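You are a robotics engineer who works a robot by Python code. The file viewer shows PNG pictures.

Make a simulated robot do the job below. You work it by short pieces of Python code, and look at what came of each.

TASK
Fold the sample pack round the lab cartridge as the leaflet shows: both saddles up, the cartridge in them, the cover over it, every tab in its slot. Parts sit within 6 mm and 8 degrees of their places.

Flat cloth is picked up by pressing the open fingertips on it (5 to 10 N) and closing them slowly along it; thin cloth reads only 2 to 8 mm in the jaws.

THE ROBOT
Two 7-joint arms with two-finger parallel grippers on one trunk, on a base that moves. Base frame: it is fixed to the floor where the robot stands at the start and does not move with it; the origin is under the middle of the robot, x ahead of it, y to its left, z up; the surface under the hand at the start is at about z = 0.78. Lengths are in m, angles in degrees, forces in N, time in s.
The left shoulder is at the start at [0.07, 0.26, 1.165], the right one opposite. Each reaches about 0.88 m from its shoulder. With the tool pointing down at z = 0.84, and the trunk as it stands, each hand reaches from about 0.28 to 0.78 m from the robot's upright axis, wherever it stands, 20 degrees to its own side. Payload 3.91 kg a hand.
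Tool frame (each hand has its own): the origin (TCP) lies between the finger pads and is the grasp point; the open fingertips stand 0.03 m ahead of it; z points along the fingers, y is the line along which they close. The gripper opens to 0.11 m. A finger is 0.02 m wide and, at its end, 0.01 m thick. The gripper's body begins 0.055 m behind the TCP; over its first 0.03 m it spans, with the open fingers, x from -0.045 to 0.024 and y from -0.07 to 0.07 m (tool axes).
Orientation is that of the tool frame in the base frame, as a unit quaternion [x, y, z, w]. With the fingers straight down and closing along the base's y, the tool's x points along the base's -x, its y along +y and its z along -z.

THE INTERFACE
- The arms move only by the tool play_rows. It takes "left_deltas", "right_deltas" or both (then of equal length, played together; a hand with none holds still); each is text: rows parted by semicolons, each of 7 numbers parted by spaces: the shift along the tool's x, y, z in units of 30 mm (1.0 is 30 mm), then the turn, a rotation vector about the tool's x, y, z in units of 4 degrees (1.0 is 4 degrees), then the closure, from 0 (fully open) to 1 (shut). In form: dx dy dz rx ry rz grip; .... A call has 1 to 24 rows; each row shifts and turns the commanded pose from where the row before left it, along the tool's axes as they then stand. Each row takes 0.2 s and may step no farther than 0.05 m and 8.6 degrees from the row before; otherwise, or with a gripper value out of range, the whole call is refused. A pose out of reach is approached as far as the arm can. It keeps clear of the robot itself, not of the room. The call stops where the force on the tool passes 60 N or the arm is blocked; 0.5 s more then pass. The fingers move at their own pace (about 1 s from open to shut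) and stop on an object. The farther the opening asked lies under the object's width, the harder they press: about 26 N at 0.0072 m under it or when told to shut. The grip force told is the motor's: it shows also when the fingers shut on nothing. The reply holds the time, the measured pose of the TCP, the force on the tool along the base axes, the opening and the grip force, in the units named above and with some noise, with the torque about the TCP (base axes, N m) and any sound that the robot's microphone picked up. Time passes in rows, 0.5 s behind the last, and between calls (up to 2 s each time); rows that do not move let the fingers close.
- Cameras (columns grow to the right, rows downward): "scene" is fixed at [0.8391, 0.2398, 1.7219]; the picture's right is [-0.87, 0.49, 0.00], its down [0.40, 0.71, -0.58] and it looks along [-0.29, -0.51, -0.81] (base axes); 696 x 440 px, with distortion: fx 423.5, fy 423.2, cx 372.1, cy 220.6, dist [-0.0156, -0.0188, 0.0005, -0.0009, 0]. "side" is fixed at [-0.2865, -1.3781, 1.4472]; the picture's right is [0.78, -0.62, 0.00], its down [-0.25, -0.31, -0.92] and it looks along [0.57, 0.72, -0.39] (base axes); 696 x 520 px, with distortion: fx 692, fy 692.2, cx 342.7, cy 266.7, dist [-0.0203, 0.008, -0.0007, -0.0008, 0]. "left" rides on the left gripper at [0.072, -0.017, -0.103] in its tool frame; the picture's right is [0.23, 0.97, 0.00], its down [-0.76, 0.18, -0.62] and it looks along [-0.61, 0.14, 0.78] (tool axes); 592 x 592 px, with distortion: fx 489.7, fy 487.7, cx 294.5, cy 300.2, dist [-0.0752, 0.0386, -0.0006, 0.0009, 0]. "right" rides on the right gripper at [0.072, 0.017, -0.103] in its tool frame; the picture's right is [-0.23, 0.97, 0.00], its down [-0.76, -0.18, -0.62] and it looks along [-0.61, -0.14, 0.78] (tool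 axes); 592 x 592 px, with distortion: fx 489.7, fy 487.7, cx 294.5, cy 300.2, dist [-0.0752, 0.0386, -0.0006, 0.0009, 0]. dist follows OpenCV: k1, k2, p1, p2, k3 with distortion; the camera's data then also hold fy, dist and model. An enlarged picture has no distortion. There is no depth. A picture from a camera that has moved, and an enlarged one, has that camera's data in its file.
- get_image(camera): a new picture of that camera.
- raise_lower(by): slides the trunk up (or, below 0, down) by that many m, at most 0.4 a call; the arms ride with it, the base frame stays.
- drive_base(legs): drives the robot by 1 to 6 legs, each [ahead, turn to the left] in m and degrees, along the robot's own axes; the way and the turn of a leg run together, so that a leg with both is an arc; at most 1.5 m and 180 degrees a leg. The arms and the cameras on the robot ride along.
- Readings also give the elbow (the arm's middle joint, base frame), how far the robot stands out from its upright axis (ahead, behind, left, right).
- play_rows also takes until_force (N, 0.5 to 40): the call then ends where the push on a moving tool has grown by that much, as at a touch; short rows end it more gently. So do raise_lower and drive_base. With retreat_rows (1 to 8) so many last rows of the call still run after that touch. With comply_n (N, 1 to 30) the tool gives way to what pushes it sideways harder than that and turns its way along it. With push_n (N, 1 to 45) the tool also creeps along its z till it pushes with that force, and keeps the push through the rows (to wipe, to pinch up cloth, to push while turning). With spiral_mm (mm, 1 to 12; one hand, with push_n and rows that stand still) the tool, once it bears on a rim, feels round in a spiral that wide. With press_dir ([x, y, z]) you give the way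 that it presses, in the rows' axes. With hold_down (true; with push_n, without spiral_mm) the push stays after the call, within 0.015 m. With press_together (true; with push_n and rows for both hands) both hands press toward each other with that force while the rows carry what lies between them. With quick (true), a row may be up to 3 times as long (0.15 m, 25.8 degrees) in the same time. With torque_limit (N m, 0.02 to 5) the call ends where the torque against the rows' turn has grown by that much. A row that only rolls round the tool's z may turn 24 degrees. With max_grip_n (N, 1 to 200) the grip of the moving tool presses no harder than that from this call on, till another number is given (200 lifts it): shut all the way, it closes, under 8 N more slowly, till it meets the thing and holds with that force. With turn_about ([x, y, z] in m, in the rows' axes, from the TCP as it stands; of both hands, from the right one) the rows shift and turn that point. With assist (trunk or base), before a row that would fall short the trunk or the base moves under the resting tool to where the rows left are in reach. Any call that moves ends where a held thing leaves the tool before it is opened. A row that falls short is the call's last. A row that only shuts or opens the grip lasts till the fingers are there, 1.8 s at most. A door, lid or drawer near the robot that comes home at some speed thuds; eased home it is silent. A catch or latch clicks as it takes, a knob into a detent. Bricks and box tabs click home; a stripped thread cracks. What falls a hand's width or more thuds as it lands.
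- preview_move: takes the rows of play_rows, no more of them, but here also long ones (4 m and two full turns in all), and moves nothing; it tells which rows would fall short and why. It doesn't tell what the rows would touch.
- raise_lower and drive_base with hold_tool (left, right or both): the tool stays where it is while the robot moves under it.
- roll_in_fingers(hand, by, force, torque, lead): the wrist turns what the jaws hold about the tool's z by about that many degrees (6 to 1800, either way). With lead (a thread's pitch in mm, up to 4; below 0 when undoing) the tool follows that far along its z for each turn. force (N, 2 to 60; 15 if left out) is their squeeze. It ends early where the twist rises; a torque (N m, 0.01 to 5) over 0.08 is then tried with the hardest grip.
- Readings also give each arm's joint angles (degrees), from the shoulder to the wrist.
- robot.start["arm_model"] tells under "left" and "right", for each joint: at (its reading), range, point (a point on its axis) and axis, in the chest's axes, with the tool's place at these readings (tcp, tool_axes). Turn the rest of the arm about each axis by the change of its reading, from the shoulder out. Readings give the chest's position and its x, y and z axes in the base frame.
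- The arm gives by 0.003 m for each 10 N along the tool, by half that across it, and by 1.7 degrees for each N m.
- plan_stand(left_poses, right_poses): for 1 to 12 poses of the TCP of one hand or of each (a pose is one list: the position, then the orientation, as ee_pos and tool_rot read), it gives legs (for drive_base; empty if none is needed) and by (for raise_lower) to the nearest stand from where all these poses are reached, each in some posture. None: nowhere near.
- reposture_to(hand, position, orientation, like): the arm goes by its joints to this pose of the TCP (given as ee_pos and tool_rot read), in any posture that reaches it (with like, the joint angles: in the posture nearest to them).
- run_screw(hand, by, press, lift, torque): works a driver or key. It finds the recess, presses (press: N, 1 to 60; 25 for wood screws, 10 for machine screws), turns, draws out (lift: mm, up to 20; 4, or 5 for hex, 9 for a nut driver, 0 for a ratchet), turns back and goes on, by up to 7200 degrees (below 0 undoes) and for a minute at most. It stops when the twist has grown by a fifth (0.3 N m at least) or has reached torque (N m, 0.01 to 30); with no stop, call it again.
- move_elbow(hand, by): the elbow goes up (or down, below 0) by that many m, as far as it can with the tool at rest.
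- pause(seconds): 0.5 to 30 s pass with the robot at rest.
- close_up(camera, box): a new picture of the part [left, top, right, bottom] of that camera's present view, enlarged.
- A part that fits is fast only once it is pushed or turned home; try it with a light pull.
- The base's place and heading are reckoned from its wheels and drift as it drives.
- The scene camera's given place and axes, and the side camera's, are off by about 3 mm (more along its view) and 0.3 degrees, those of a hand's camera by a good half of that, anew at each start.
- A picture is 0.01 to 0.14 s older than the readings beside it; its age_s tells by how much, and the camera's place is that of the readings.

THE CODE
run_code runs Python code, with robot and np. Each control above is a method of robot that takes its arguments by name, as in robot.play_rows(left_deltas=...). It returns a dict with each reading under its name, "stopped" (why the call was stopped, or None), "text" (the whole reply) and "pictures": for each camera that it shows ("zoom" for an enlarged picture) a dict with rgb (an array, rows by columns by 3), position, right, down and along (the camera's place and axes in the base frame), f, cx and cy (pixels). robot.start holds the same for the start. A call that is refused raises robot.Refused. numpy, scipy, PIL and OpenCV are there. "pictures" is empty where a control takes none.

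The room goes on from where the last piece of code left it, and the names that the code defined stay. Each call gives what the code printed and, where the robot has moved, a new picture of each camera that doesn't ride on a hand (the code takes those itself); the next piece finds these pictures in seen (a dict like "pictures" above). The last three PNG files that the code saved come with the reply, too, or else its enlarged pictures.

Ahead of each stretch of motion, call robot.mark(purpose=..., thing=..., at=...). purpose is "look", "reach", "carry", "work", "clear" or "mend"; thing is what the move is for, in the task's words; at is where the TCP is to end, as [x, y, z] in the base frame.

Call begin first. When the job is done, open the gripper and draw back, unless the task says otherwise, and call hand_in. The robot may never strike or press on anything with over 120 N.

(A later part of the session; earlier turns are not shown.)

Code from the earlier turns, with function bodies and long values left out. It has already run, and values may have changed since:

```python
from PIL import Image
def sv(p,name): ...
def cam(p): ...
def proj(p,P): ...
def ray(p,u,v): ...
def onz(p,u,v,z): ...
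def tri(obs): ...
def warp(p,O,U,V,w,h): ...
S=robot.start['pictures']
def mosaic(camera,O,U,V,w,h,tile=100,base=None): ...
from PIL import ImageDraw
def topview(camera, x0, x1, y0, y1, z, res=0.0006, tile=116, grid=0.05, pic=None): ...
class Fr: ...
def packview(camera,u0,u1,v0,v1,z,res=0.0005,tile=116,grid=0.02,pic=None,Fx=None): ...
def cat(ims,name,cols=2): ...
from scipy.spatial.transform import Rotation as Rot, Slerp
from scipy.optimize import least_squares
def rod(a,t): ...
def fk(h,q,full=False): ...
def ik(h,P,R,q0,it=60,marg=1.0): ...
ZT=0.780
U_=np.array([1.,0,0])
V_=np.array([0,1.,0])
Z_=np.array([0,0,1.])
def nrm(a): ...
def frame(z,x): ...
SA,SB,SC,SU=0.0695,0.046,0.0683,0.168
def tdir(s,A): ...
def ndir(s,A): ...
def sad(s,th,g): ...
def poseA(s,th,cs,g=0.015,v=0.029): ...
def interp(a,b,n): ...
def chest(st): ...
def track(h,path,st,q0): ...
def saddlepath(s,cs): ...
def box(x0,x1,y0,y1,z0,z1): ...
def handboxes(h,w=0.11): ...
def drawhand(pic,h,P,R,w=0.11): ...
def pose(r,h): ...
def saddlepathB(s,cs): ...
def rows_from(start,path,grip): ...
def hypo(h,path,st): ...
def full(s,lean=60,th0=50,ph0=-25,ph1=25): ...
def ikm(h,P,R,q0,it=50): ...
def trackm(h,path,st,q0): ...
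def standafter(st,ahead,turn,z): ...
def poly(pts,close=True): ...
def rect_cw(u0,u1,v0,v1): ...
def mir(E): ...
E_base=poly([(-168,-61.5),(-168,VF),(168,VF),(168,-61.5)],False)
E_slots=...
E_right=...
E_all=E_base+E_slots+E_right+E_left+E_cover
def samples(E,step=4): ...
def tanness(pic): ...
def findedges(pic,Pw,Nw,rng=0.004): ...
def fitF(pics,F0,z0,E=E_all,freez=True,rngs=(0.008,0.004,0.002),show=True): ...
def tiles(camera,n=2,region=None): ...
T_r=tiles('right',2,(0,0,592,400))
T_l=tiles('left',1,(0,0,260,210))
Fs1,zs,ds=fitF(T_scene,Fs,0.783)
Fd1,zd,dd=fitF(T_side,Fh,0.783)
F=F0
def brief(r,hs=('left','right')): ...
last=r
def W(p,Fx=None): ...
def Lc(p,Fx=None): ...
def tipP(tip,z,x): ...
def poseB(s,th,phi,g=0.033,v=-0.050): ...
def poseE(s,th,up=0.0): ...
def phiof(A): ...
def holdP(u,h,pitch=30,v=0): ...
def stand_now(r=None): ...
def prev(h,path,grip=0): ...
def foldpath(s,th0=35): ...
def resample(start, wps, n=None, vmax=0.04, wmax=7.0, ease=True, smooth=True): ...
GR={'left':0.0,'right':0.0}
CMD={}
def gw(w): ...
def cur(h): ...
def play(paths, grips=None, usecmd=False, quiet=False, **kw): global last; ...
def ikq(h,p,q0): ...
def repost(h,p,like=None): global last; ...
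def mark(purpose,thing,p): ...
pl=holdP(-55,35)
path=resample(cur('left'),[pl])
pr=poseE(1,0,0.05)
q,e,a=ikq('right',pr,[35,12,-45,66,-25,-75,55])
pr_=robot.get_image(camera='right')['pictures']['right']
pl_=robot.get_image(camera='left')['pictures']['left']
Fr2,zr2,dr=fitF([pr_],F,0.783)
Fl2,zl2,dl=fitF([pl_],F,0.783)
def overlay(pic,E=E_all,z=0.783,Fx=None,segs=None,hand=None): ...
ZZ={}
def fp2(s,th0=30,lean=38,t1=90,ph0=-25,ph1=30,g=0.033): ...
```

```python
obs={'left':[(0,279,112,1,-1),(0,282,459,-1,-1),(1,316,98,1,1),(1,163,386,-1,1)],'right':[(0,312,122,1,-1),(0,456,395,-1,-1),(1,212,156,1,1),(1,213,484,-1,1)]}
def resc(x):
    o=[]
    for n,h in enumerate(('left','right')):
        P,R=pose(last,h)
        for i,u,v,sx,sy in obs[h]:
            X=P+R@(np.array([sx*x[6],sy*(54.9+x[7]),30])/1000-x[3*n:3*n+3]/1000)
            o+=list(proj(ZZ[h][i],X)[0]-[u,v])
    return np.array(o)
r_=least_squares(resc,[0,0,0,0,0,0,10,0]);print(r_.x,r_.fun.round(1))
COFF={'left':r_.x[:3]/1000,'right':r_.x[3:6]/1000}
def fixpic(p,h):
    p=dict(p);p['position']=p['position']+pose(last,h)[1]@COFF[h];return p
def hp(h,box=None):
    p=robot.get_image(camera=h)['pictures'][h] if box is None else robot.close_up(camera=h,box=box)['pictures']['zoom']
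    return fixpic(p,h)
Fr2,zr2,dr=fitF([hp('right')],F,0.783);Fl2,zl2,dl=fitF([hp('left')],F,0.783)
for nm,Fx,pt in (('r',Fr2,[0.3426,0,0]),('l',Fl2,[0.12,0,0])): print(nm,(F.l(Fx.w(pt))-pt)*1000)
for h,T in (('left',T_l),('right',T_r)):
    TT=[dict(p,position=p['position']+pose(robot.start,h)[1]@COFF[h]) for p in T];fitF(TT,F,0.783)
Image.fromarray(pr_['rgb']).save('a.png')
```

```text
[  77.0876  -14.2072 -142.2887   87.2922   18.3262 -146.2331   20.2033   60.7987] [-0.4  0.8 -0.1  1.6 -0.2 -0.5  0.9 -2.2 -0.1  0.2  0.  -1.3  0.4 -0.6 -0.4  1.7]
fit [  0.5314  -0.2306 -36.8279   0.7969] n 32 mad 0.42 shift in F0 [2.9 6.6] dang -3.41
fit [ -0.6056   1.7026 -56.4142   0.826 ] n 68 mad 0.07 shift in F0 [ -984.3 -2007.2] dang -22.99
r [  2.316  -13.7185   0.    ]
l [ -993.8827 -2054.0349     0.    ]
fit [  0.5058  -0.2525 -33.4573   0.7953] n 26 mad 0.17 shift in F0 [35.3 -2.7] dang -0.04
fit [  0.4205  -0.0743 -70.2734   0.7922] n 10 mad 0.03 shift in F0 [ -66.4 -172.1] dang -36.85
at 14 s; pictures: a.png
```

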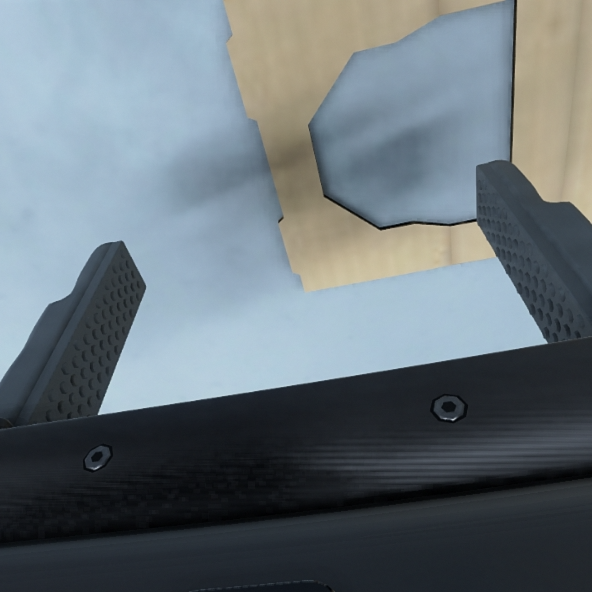

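```python
r_=least_squares(lambda x:resc(np.r_[x,0.4]),[0,0,0,0,0,0,10]);print(r_.x,r_.fun.round(1))
COFF={'left':r_.x[:3]/1000,'right':r_.x[3:6]/1000}
Fr2,zr2,dr=fitF([hp('right')],F,0.783);Fl2,zl2,dl=fitF([hp('left')],F,0.783)
for nm,Fx,pt in (('r',Fr2,[0.3426,0,0]),('l',Fl2,[0.12,0,0])): print(nm,(F.l(Fx.w(pt))-pt)*1000)
for h,T in (('left',T_l),('right',T_r)):
    TT=[dict(p,position=p['position']+pose(robot.start,h)[1]@COFF[h]) for p in T];fitF(TT,F,0.783)
cat([overlay(hp('left'),hand='left',Fx=Fl2,z=zl2),overlay(hp('right'),hand='right',Fx=Fr2,z=zr2)],'a.png')
```

```text
[-0.9787  3.2769  0.5283  3.5571 -0.3678 -0.32    9.6565] [-0.4  0.8 -0.1  1.6 -0.2 -0.5  0.9 -2.2 -0.1  0.2  0.  -1.3  0.4 -0.6 -0.4  1.7]
fit [  0.5249  -0.2243 -33.2606   0.7823] n 98 mad 0.05 shift in F0 [ 1.3 -2.3] dang 0.16
fit [  0.527   -0.2232 -33.484    0.7824] n 110 mad 0.08 shift in F0 [-0.8 -1.1] dang -0.06
r [ 1.2747 -1.331   0.    ]
l [-0.7739 -1.2689  0.    ]
fit [  0.5265  -0.2222 -33.5229   0.7829] n 154 mad 0.08 shift in F0 [-1.3 -2.1] dang -0.10
fit [  0.5254  -0.2242 -33.3973   0.7828] n 313 mad 0.09 shift in F0 [ 0.9 -1.9] dang 0.02
at 14 s; pictures: a.png
```

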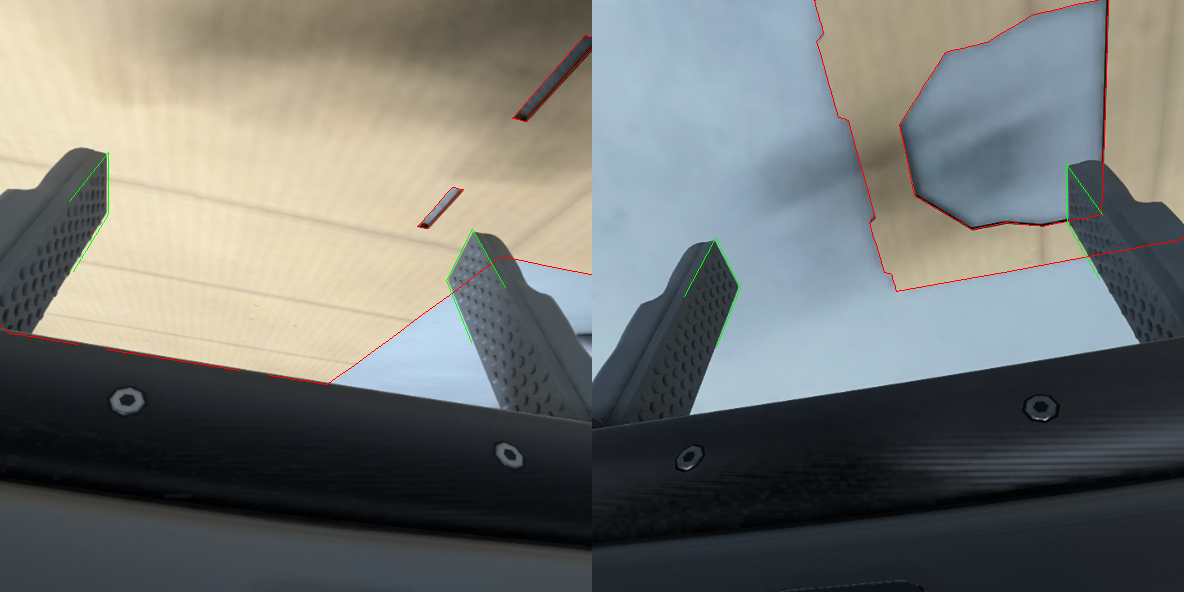

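```python
F=Fr2
mark('reach','sample pack base and right saddle flap',poseE(1,0))
pL=resample(cur('left'),[holdP(-57,2)],n=5);pR=resample(cur('right'),[poseE(1,0,0.007)],n=5)
play({'left':pL,'right':pR},{'right':gw(0.034)})
def hold(h,n=14,rows=4,down=None):
    global last
    P,R=pose(last,h);d=R.T@(np.array([0,0,-1.]) if down is None else down)
    r=robot.play_rows(**{h+'_deltas':'; '.join(['0 0 0 0 0 0 %.4f'%GR[h]]*rows)},push_n=n,hold_down=True,press_dir=[float(x) for x in d]);last=r;brief(r);return r
mark('work','sample pack base (hold down)',holdP(-57,0))
hold('left')
cat([overlay(hp('left'),hand='left'),overlay(hp('right'),hand='right')],'a.png')
Fr3,zr3,dr=fitF([hp('right')],F,0.783)
```

```text
t 15.6 stopped None
  left tip [-56.5   0.2  10.9] z [ 0.001  0.502 -0.865] x [-0.006 -0.865 -0.502] f [-0.3 -0.7 -0.5] tq [ 0.03  0.03 -0.02] w 0.1098 gf 0.1 q [  64.   15. -120.   77.  -29.  -42.  140.]
  right tip [343.    1.    6.9] z [ 0.002 -0.001 -1.   ] x [-0.002 -1.     0.001] f [ 0.4 -0.9 -0.4] tq [0.   0.01 0.01] w 0.0337 gf 0.1 q [ 26.   5.   2.  59. -45. -84.  43.]
   ["left joints allow a turn about the tool's z of: [330.0, -180.0]", "right joints allow a turn about the tool's z of: [250.0, -320.0]"]
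   err left [0.5 0.2 0.8] [ 0.13  0.13 -0.31]
   err right [ 0.3  1.  -0.1] [-0.08 -0.14 -0.09]
t 16.8 stopped None
  left tip [-55.8   0.1   6.8] z [ 0.003  0.508 -0.862] x [-0.005 -0.862 -0.508] f [-3.1 -0.2 14.4] tq [ 0.14 -0.04 -0.06] w 0.1096 gf 0.0 q [  63.   15. -120.   76.  -28.  -42.  139.]
  right tip [344.   -0.4   6.8] z [ 0.004  0.001 -1.   ] x [-0.002 -1.    -0.001] f [-0.1  0.3  0.9] tq [-0.    0.02 -0.02] w 0.0337 gf 0.0 q [ 26.   5.   2.  59. -45. -84.  43.]
   ["left joints allow a turn about the tool's z of: [330.0, -180.0]"]
fit [  0.5244  -0.225  -33.1769   0.7809] n 104 mad 0.06 shift in F0 [ 0.9 -0.1] dang 0.08
at 17 s; pictures: scene, side, a.png
```

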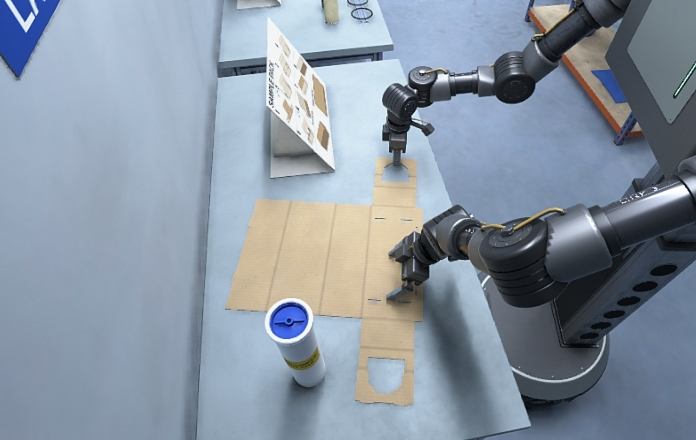

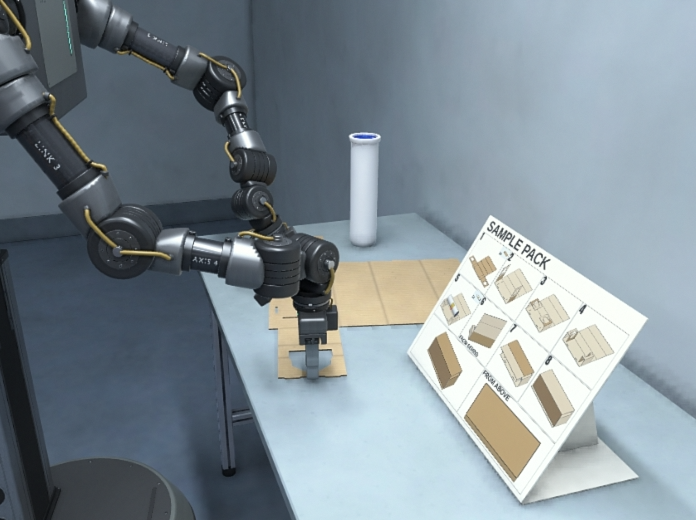

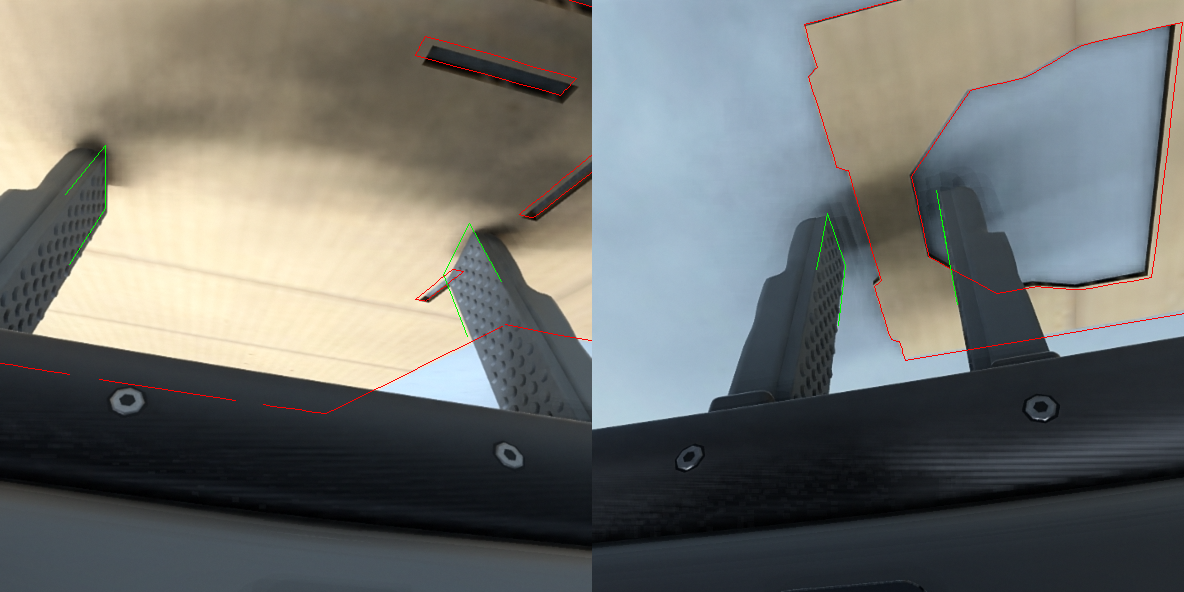

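```python
F=Fr3
mark('reach','right saddle flap',poseE(1,0))
r=play({'right':[poseE(1,0,u) for u in (0.003,0.001,-0.0005,-0.002,-0.0035,-0.005)]},until_force=2.5)
cat([overlay(hp('right',[150,100,450,400]),hand='right',z=zr3)],'a.png',1)
```

```text
t 18.4 stopped stopped in row 5 (right hand): the force on the tool changed by as much as was asked; the commanded pose now lies on the row's line, as far along as the tool got
  left tip [-56.6   0.3   6.8] z [ 0.004  0.508 -0.862] x [-0.006 -0.862 -0.508] f [-2.9 -0.3 13.5] tq [ 0.07 -0.04 -0.06] w 0.1096 gf 0.0 q [  63.   15. -120.   76.  -28.  -42.  139.]
  right tip [340.7   1.3   0.8] z [-0.004  0.001 -1.   ] x [-0.005 -1.    -0.001] f [0.6 0.6 0.8] tq [-0.   -0.04  0.01] w 0.0339 gf 0.1 q [ 27.   6.   0.  57. -44. -82.  43.]
   ["right joints allow a turn about the tool's z of: [250.0, -320.0]", "stopped in row 5 (right hand): the force on the tool changed by as much as was asked; the commanded pose now lies on the row's line, as far along as the tool got"]
   err right [-1.8  1.2  5.8] [ 0.04  0.25 -0.29]
at 18 s; pictures: scene, side, a.png
```

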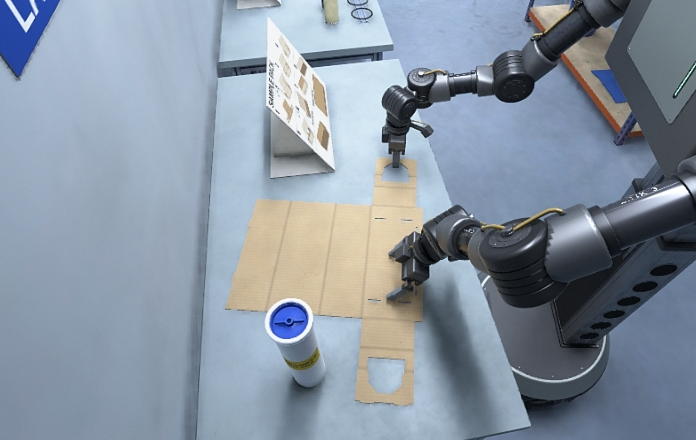

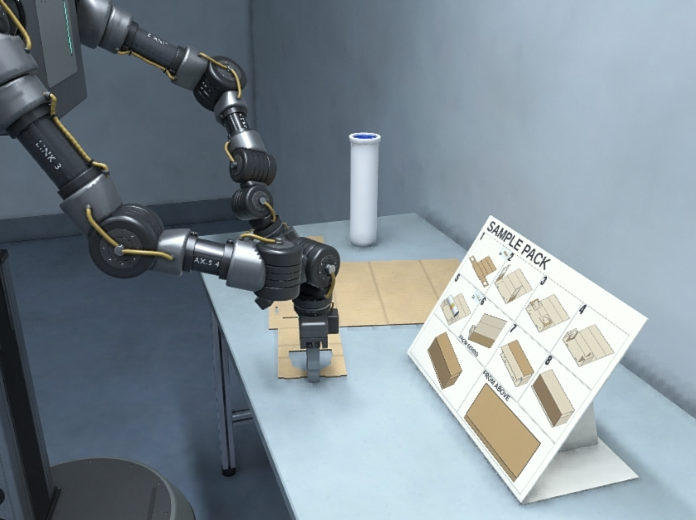

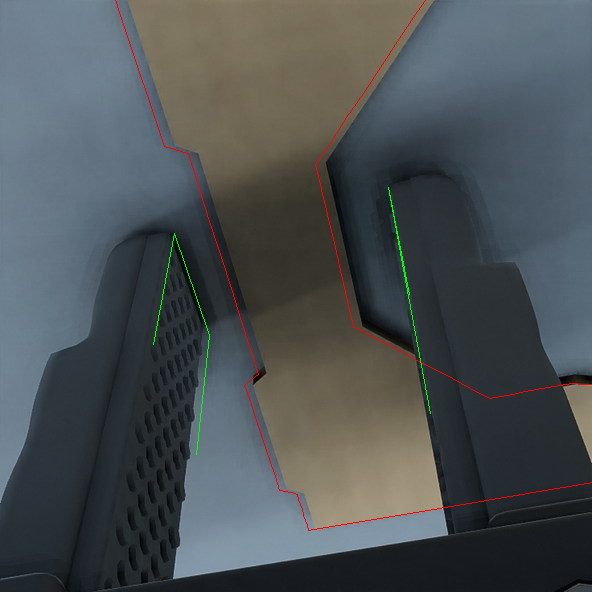

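```python
r=robot.get_image(camera='right');print(r.keys(),r['text'])
for k in range(4):
    p=hp('right');Fx,z,_=fitF([p],F,0.783);print(p['position'],p['along'],'tip in fit',np.round((Fx.l(pose(last,'right')[0]+0.03*pose(last,'right')[1][:,2])-[0,0,z])*1000,1))
print(last['text'])
Image.fromarray(hp('right',[200,140,400,340])['rgb']).save('a.png')
```

```text
dict_keys(['stopped', 'text', 'taken', 'pictures']) taken
fit [  0.5253  -0.2241 -33.1953   0.7803] n 94 mad 0.05 shift in F0 [-1.2  0.4] dang -0.02
[ 0.2836 -0.4553  0.9127] [ 0.431  -0.4493 -0.7825] tip in fit [341.9   1.    0.5]
fit [  0.5253  -0.2241 -33.193    0.7803] n 89 mad 0.05 shift in F0 [-1.2  0.4] dang -0.02
[ 0.2836 -0.4553  0.9127] [ 0.431  -0.4493 -0.7825] tip in fit [341.9   1.    0.5]
fit [  0.5253  -0.2241 -33.1897   0.7803] n 94 mad 0.06 shift in F0 [-1.2  0.3] dang -0.01
[ 0.2836 -0.4553  0.9127] [ 0.431  -0.4493 -0.7825] tip in fit [341.9   1.    0.5]
fit [  0.5253  -0.2241 -33.1939   0.7803] n 96 mad 0.05 shift in F0 [-1.2  0.4] dang -0.02
[ 0.2836 -0.4553  0.9127] [ 0.431  -0.4493 -0.7825] tip in fit [341.9   1.    0.5]
t: 18.4
left_ee_pos: [0.5429, -0.1693, 0.8126]
left_tool_rot: [0.279, 0.924, -0.076, 0.252]
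left_ft_force: [1.3, 2.6, 13.5]
left_still pressing with: 14
left_ft_torque: [-0.07, -0.04, -0.06]
left_width: 0.1096
left_gripper_force: 0.0
left_joint angles: [63.3, 14.8, -120.5, 76.0, -27.8, -41.8, 139.2]
left_elbow: [0.509, 0.0806, 1.202]
right_ee_pos: [0.3389, -0.5109, 0.8108]
right_tool_rot: [0.288, 0.958, 0.002, 0.001]
right_ft_force: [0.2, -0.8, 0.8]
right_ft_torque: [-0.03, 0.02, 0.01]
right_width: 0.0339
right_gripper_force: 0.1
right_joint angles: [26.9, 5.9, 0.3, 57.2, -43.5, -82.2, 42.8]
right_elbow: [0.0779, -0.3968, 1.0618]
right joints allow a turn about the tool's z of: [250.0, -320.0]
trunk travel left (down, up): [-0.896, 0.044]
robot x, y, heading: [-0.0008, -0.0012, -30.6]
stands out: [0.606, 0.284, 0.413, 0.371]
chest position: [-0.0027, 0.0012, 1.3848]
chest axes: [[0.8579, -0.5139, 0.0014], [0.5139, 0.8579, 0.0], [-0.0012, 0.0007, 1.0]]
stopped in row 5 (right hand): the force on the tool changed by as much as was asked; the commanded pose now lies on the row's line, as far along as the tool got
at 18 s; pictures: a.png
```

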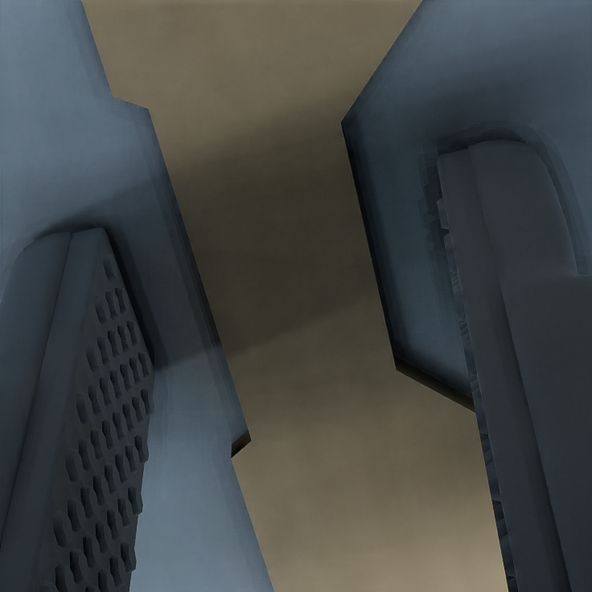

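```python
F=Fx
c=cur('right');tgt=(c[0]+[0.0007,0,0],c[1])
mark('reach','right saddle flap',tgt)
r=play({'right':[tgt]*7},{'right':[gw(0.034)]*2+[1]*5},push_n=3,max_grip_n=18)
p=hp('right');Fx,z,_=fitF([p],F,0.783);print('tip in fit',np.round((Fx.l(pose(last,'right')[0]+0.03*pose(last,'right')[1][:,2])-[0,0,z])*1000,1))
Image.fromarray(hp('right',[200,140,400,340])['rgb']).save('a.png')
```

```text
t 20.9 stopped None
  left tip [-55.   -0.2   6.8] z [ 0.003  0.508 -0.862] x [-0.006 -0.862 -0.508] f [-1.4 -0.4 12.9] tq [ 0.14 -0.01 -0.05] w 0.1096 gf 0.0 q [  63.   15. -120.   76.  -28.  -42.  139.]
  right tip [342.3   0.7   0.7] z [ 0.  0. -1.] x [-0.003 -1.     0.   ] f [ 0.6 -2.5  3.2] tq [ 0.15 -0.05 -0.02] w 0.017 gf 17.3 q [ 27.   6.   0.  57. -43. -82.  43.]
   ["right joints allow a turn about the tool's z of: [250.0, -320.0]"]
   err right [-0.4 -0.3 -0.1] [-0.04 -0.25  0.11]
fit [  0.5238  -0.2249 -33.2165   0.7812] n 87 mad 0.06 shift in F0 [ 1.4 -0.9] dang -0.02
tip in fit [340.9   1.7  -0.5]
at 21 s; pictures: scene, side, a.png
```

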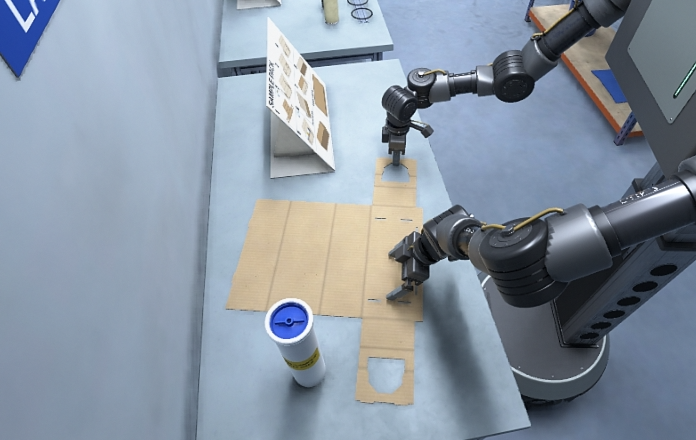

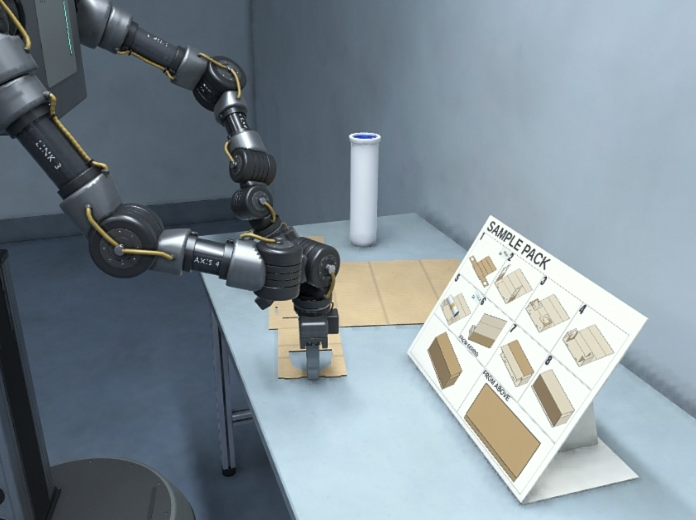

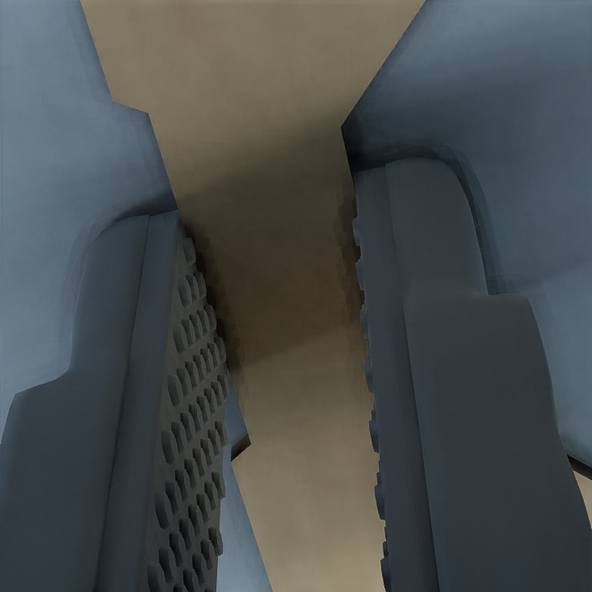

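```python
# camera-in-tool from fingertip corners, free of reading noise
RCT={};TCT={}
for h in ('left','right'):
    Rs=[Rot.from_matrix(pose(robot.start,h)[1].T@cam(S[h])[1].T)]
    RCT[h]=Rs[0].as_matrix()
def rc2(x):
    o=[]
    for n,h in enumerate(('left','right')):
        for i,u,v,sx,sy in obs[h]:
            p=ZZ[h][i];Rb=cam(p)[1].T
            Rt=Rfull[h]@RCT[h].T;P=p['position']-Rt@x[3*n:3*n+3]/1000
            o+=list(proj(p,P+Rt@np.array([sx*x[6],sy*55.3,30])/1000)[0]-[u,v])
    return np.array(o)
Rfull={'left':cam(pl_)[1].T,'right':cam(pr_)[1].T}
r_=least_squares(rc2,[72,-17,-103,72,17,-103,10]);print(r_.x,r_.fun.round(1))
TCT={'left':r_.x[:3]/1000,'right':r_.x[3:6]/1000}
def toolof(h,p):
    R=Rot.from_matrix(cam(p)[1].T@RCT[h].T).as_matrix();return p['position']-R@TCT[h],R
def raw(h,box=None): return robot.get_image(camera=h)['pictures'][h] if box is None else robot.close_up(camera=h,box=box)['pictures']['zoom']
def showpose(c,nm=''): print(nm,'tip',np.round((c[0]+0.03*c[1][:,2]-ZT*Z_)*1000,1),'z',c[1][:,2].round(3),'x',c[1][:,0].round(3))
def locate(h,E=E_all,show=True,**kw):
    p=raw(h);Fx,z,d=fitF([p],F,0.782,E=E,show=show,**kw);c=Lc(toolof(h,p),Fx);c=(c[0]+(ZT+0.003-z)*Z_,c[1])
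    if show: showpose(c,h+' located')
    return c,Fx,z,p
locate('right');locate('left')
EST={}
def go(paths,grips=None,quiet=False,**kw):
    global last
    n=max(len(p) for p in paths.values());args={}
    for h,p in paths.items():
        p=list(p)+[p[-1]]*(n-len(p));g=(grips or {}).get(h,GR[h])
        if np.ndim(g): g=list(g)+[g[-1]]*(n-len(g))
        args[h+'_deltas']=rows_from(EST[h],p,g)
    r=robot.play_rows(**args,**kw);last=r
    for h,p in paths.items():
        g=(grips or {}).get(h,GR[h]);GR[h]=g[-1] if np.ndim(g) else g;EST[h]=p[-1]
    if not quiet:
        brief(r)
        for h,p in paths.items():
            c=cur(h);print('   err',h,np.round((c[0]-p[-1][0])*1000,1),np.round(np.degrees(Rot.from_matrix(c[1]@p[-1][1].T).as_rotvec()),2))
    if r['stopped']:
        for h in paths: EST[h]=cur(h)
    return r
def prv(h,path,start=None):
    r=robot.preview_move(**{h+'_deltas':rows_from(start or EST[h],path,0)});print(h,r['text']);return 'every row' in r['text']
F=Fr([0.5246,-0.2246],-33.22)
EST['right']=poseE(1,0)
path=[poseE(1,a) for a in (1.5,4.5,9,14,19,24,29,33.5,37,39,40)]
if prv('right',path):
    mark('work','right saddle flap',path[-1])
    go({'right':path+[path[-1]]*2})
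    Image.fromarray(raw('right')['rgb']).save('a.png')
```

```text
[  71.7591  -16.0367 -100.5795   76.2361   16.9056 -103.8901    9.654 ] [-0.4  0.6 -0.   0.9 -0.1  0.3  0.6 -1.9  0.  -1.4 -0.5 -2.   0.7  0.2 -0.3  2.9]
fit [  0.527   -0.2265 -33.2163   0.7809] n 87 mad 0.06 shift in F0 [1.1 2.7] dang -0.02
right located tip [342.3   0.5   1.7] z [-0.     0.001 -1.   ] x [-0.003 -1.    -0.001]
fit [  0.5249  -0.2262 -33.2195   0.782 ] n 66 mad 0.07 shift in F0 [2.  0.8] dang -0.03
left located tip [-55.   -1.6   9.2] z [ 0.002  0.51  -0.86 ] x [-0.004 -0.86  -0.51 ]
right every row is in reach
t 24.4 stopped None
  left tip [-55.7   1.2   7.7] z [ 0.002  0.508 -0.861] x [-0.002 -0.861 -0.508] f [ 0.2 -0.1 13. ] tq [0.11 0.06 0.1 ] w 0.1096 gf 0.1 q [  63.   15. -120.   76.  -28.  -42.  139.]
  right tip [303.    1.  111.8] z [ 0.638 -0.    -0.77 ] x [-0. -1. -0.] f [ 2.9 -1.5  1.9] tq [-0.03 -0.09  0.04] w 0.017 gf 17.1 q [  36.    2.  -34.   62.  -34. -116.   60.]
   ["right joints allow a turn about the tool's z of: [160.0, -20.0]"]
   err right [ 0.4  1.  -0.7] [ 0.    0.33 -0.03]
at 24 s; pictures: scene, side, a.png
```

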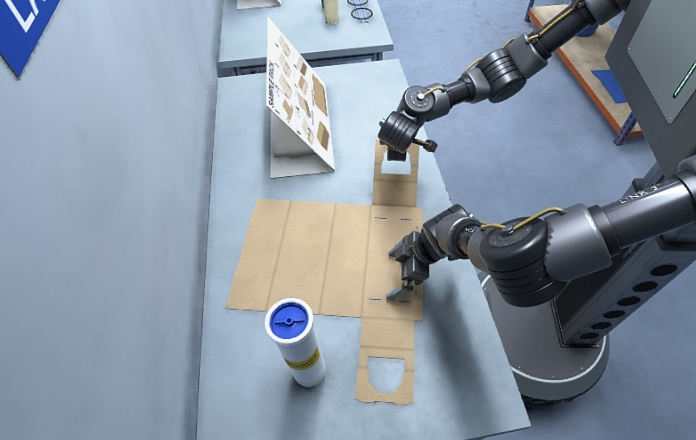

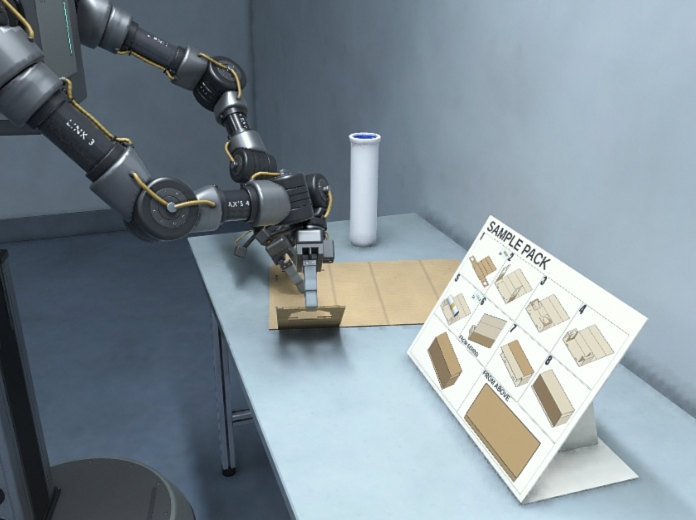

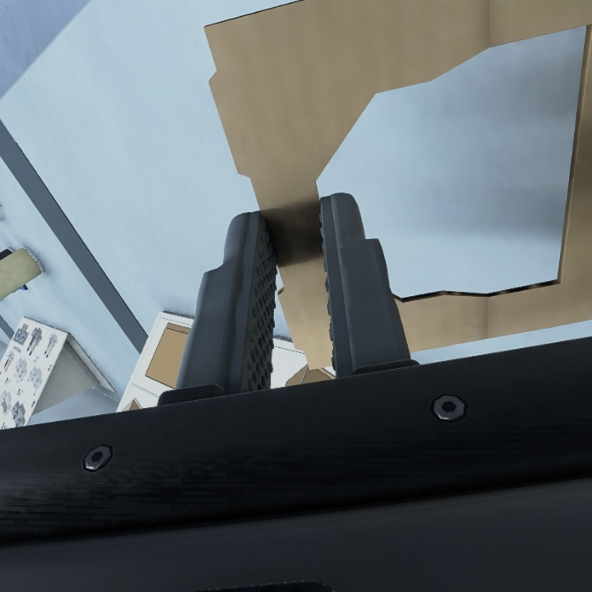

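```python
for h in ('left','right'):
    tipv=np.array([0,0,0.03]);TCT[h]=tipv+(TCT[h]-tipv)*(1+1.6/133)
mark('clear','right saddle flap',poseE(1,40,0.02))
def shift(p,d): return (p[0]+np.array(d,float)/1000,p[1])
path=[poseE(1,40)]*2+[poseE(1,39.5,0.004),shift(poseE(1,38,0.012),[3,-6,0]),shift(poseE(1,36,0.02),[6,-16,0])]
if prv('right',path):
    go({'right':path},{'right':gw(0.04)})
# model of the folded flap
def flapmap(s,th,P2,off=0.0015):
    # P2: flat coords (m) on the right flap; returns 3D pack coords on the inner(+)/outer(-) face
    A=np.cumsum(th);out=[]
    for u,v in np.atleast_2d(P2):
        d=abs(u)-SU;p=s*SU*U_+(ZT+0.0015)*Z_+v*V_;k=0
        for k,l in enumerate((SA,SB,1)):
            if d<=l+1e-6: p=p+d*tdir(s,A[k]);break
            p=p+l*tdir(s,A[k]);d-=l
        out.append(p+off*ndir(s,A[k]))
    return np.array(out)
E_flap=poly([(168,-61.5),(237.5,-61.5),(283.5,-61.5),(351.6,-61.5),(351.6,-51),(354.6,-49.2),(354.6,-22.8),(351.6,-21),(351.6,21),(354.6,22.8),(354.6,49.2),(351.6,51),(351.6,61.5),(283.5,61.5),(237.5,61.5),(168,61.5)],False)+E_right[11:]
def flapsegs(s,th,off=0.0015): return [tuple(flapmap(s,th,[a/1000,b/1000],off)) for a,b in E_flap]
def scz(box): return robot.close_up(camera='scene',box=box)['pictures']['zoom']
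def sdz(box): return robot.close_up(camera='side',box=box)['pictures']['zoom']
def ov_sc(box,segs,E=E_base+E_slots,Fx=None):
    dz=(zs-0.783)*Z_
    return overlay(scz(box),E=E,z=zs,Fx=Fx or Fs1,segs=[(a+dz,b+dz) for a,b in segs])
def ov_sd(box,segs,E=E_base+E_slots,Fx=None):
    dz=(zd-0.783)*Z_
    return overlay(sdz(box),E=E,z=zd,Fx=Fx or Fd1,segs=[(a+dz,b+dz) for a,b in segs])
sg=flapsegs(1,(40,0,0))+flapsegs(1,(20,0,0))
cat([ov_sc([330,120,460,240],sg),ov_sd([250,280,380,390],sg),raw('right')],'a.png')
```

```text
right right hand would fall short: row 5 (row 5: joint 6 at its end (1 is at the shoulder); short by 0.01 m and 2.0 degrees; another posture of the arm reaches the last pose; with assist the robot looks for a place from which the rows are in reach)
at 24 s; pictures: scene, side, a.png
```

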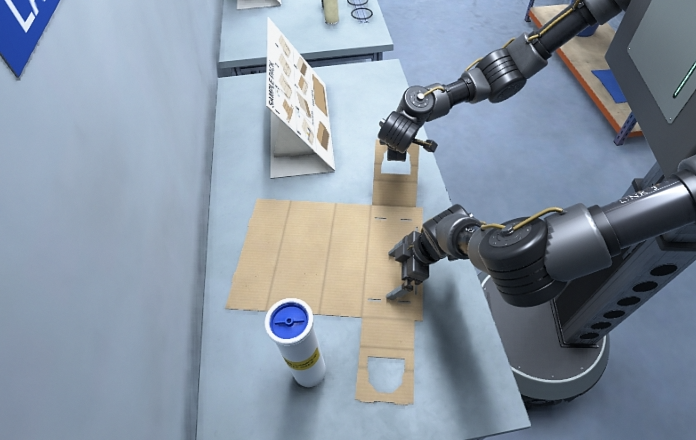

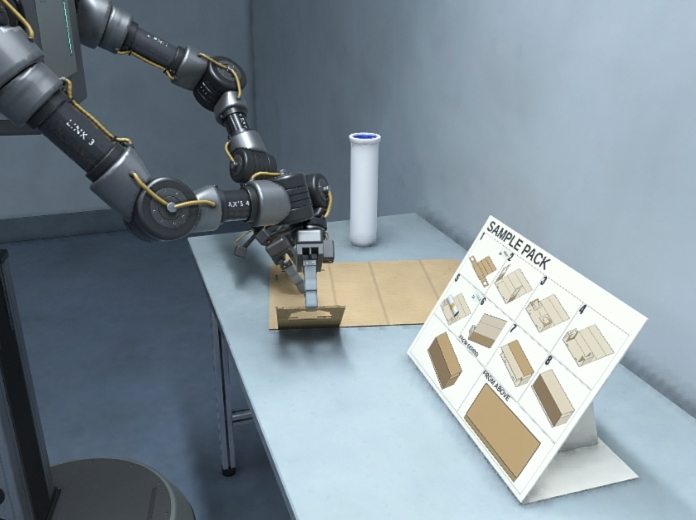

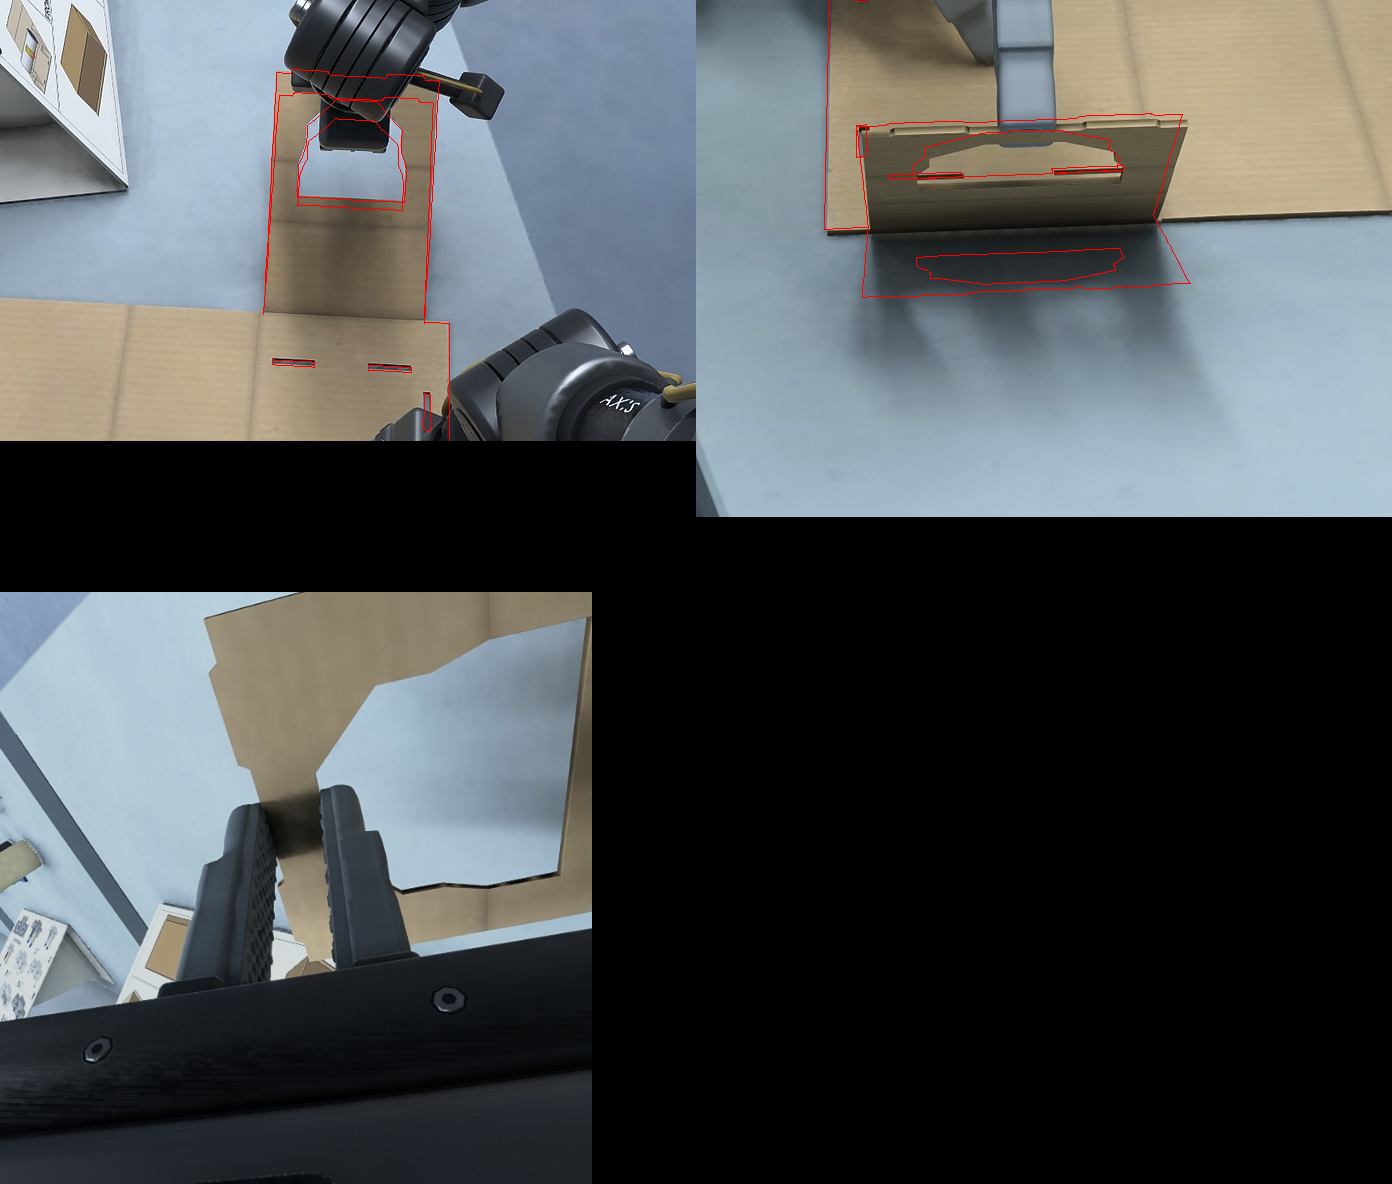

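```python
def tipof(p): return p[0]+0.03*p[1][:,2]
def blend(a,b,f,tip):
    R=Slerp([0,1],Rot.from_matrix([a[1],b[1]]))(f).as_matrix();return (tip-0.03*R[:,2],R)
a=poseE(1,40);b=poseB(1,(30,0,0),-30,v=-0.09);t0_=tipof(a);n_=ndir(1,40)
path=[a,a,blend(a,b,0.01,t0_+0.003*n_),blend(a,b,0.05,t0_+0.009*n_-0.003*V_),blend(a,b,0.10,t0_+0.013*n_-0.014*V_),blend(a,b,0.13,t0_+0.014*n_-0.022*V_)]
if prv('right',path):
    mark('clear','right saddle flap',path[-1])
    go({'right':path},{'right':gw(0.04)})
sg=flapsegs(1,(30,0,0))+flapsegs(1,(20,0,0))
cat([ov_sc([330,120,460,240],sg),ov_sd([250,280,380,390],sg),raw('right')],'a.png')
```

```text
right every row is in reach
t 26.6 stopped None
  left tip [-55.7   1.2   7.7] z [ 0.002  0.508 -0.861] x [-0.002 -0.861 -0.508] f [-0.5  0.8 13.3] tq [ 0.13  0.09 -0.06] w 0.1096 gf 0.0 q [  63.   15. -120.   76.  -28.  -42.  139.]
  right tip [294.1 -20.2 123. ] z [ 0.472  0.108 -0.875] x [-0.044 -0.988 -0.146] f [-0.5  0.   0.2] tq [0.01 0.02 0.02] w 0.0398 gf 0.0 q [  27.    5.  -29.   83.  -28. -114.   57.]
   ["right joints allow a turn about the tool's z of: [150.0, -30.0]"]
   err right [ 0.5  1.8 -0.3] [-0.03  0.31 -0.08]
at 27 s; pictures: scene, side, a.png
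```

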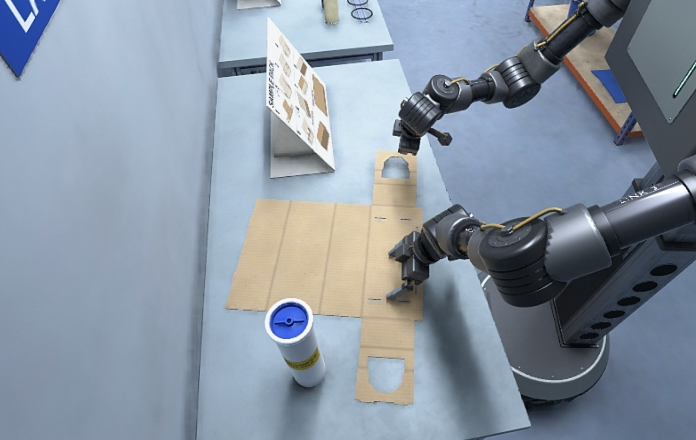

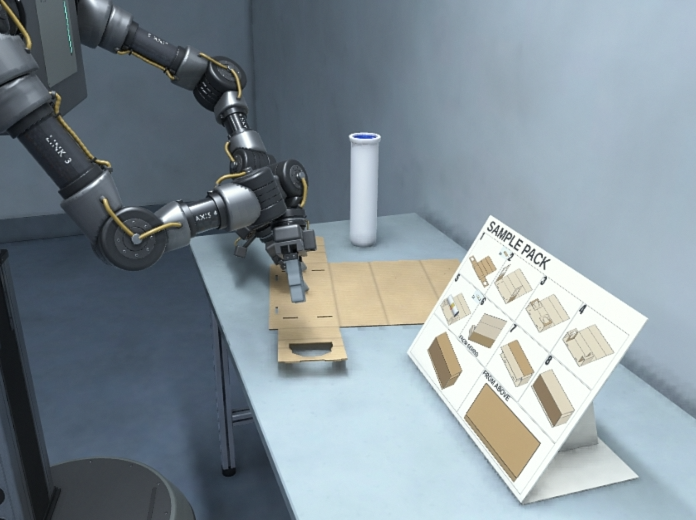

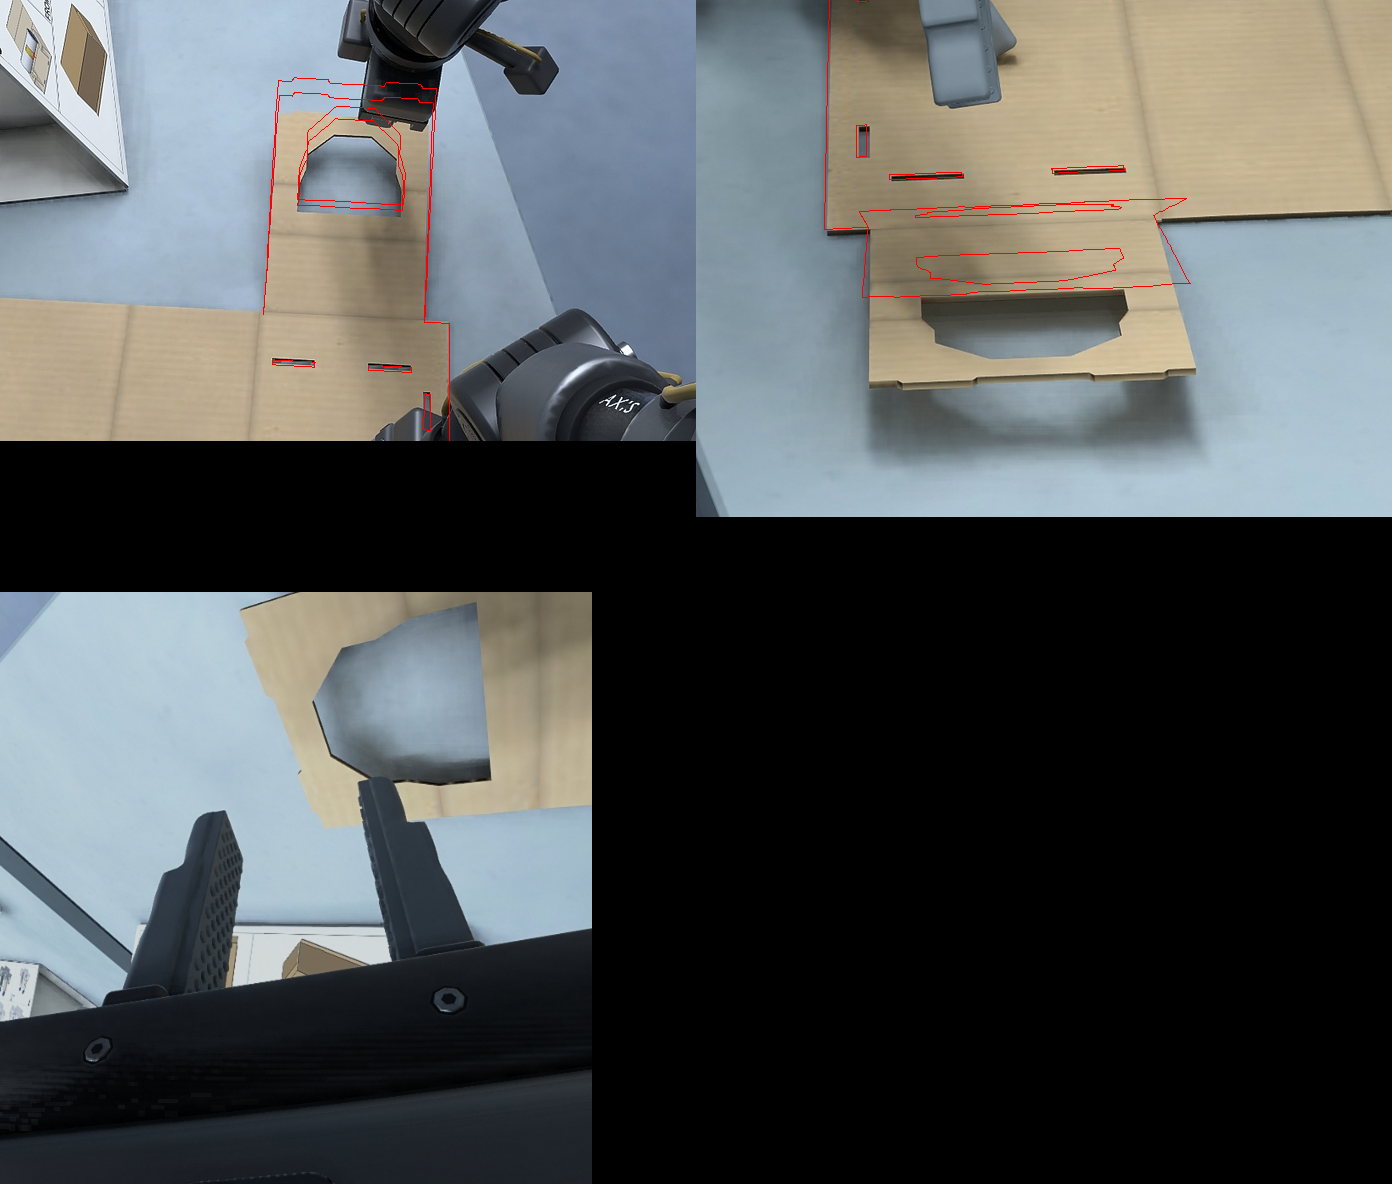

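```python
def onplane(pic,u,v,Fx,axis,val):
    C,w=ray(pic,u,v);C=Fx.l(C);w=Fx.R.T@w
    return C+w*(val-C[axis])/w[axis]
zp=sdz([250,280,380,390])
for px,vv in (((173,383),-0.0615),((499,369),0.0615)):
    X=onplane(zp,*px,Fd1,1,vv);print((X-[0,0,zd-0.003])*1000)
ph=raw('right');Pt,Rt=toolof('right',ph)
def camin(h,pic,p):
    # the picture with its camera put where the tool pose p (pack frame) has it, in the frame F
    P,R=W(p);Rc=R@RCT[h];Rb=cam(raw(h))[1].T;d=Rb.T@cam(pic)[1].T;Rc=Rc@d
    q=dict(pic);q['position']=P+R@TCT[h];q['right'],q['down'],q['along']=Rc.T;return q
ph=camin('right',ph,EST['right'])
for px,vv in (((240,17),-0.0615),((327,235),0.0615)):
    print((onplane(ph,*px,F,1,vv)-[0,0,ZT])*1000)
overlay(ph,E=[],segs=flapsegs(1,(9,0,0))).save('a.png')
```

```text
[283.6447 -61.5     -4.9754]
[360.9238  61.5     40.9022]
[355.5902 -61.5     27.6951]
[349.1234  61.5     33.6997]
at 27 s; pictures: a.png
```

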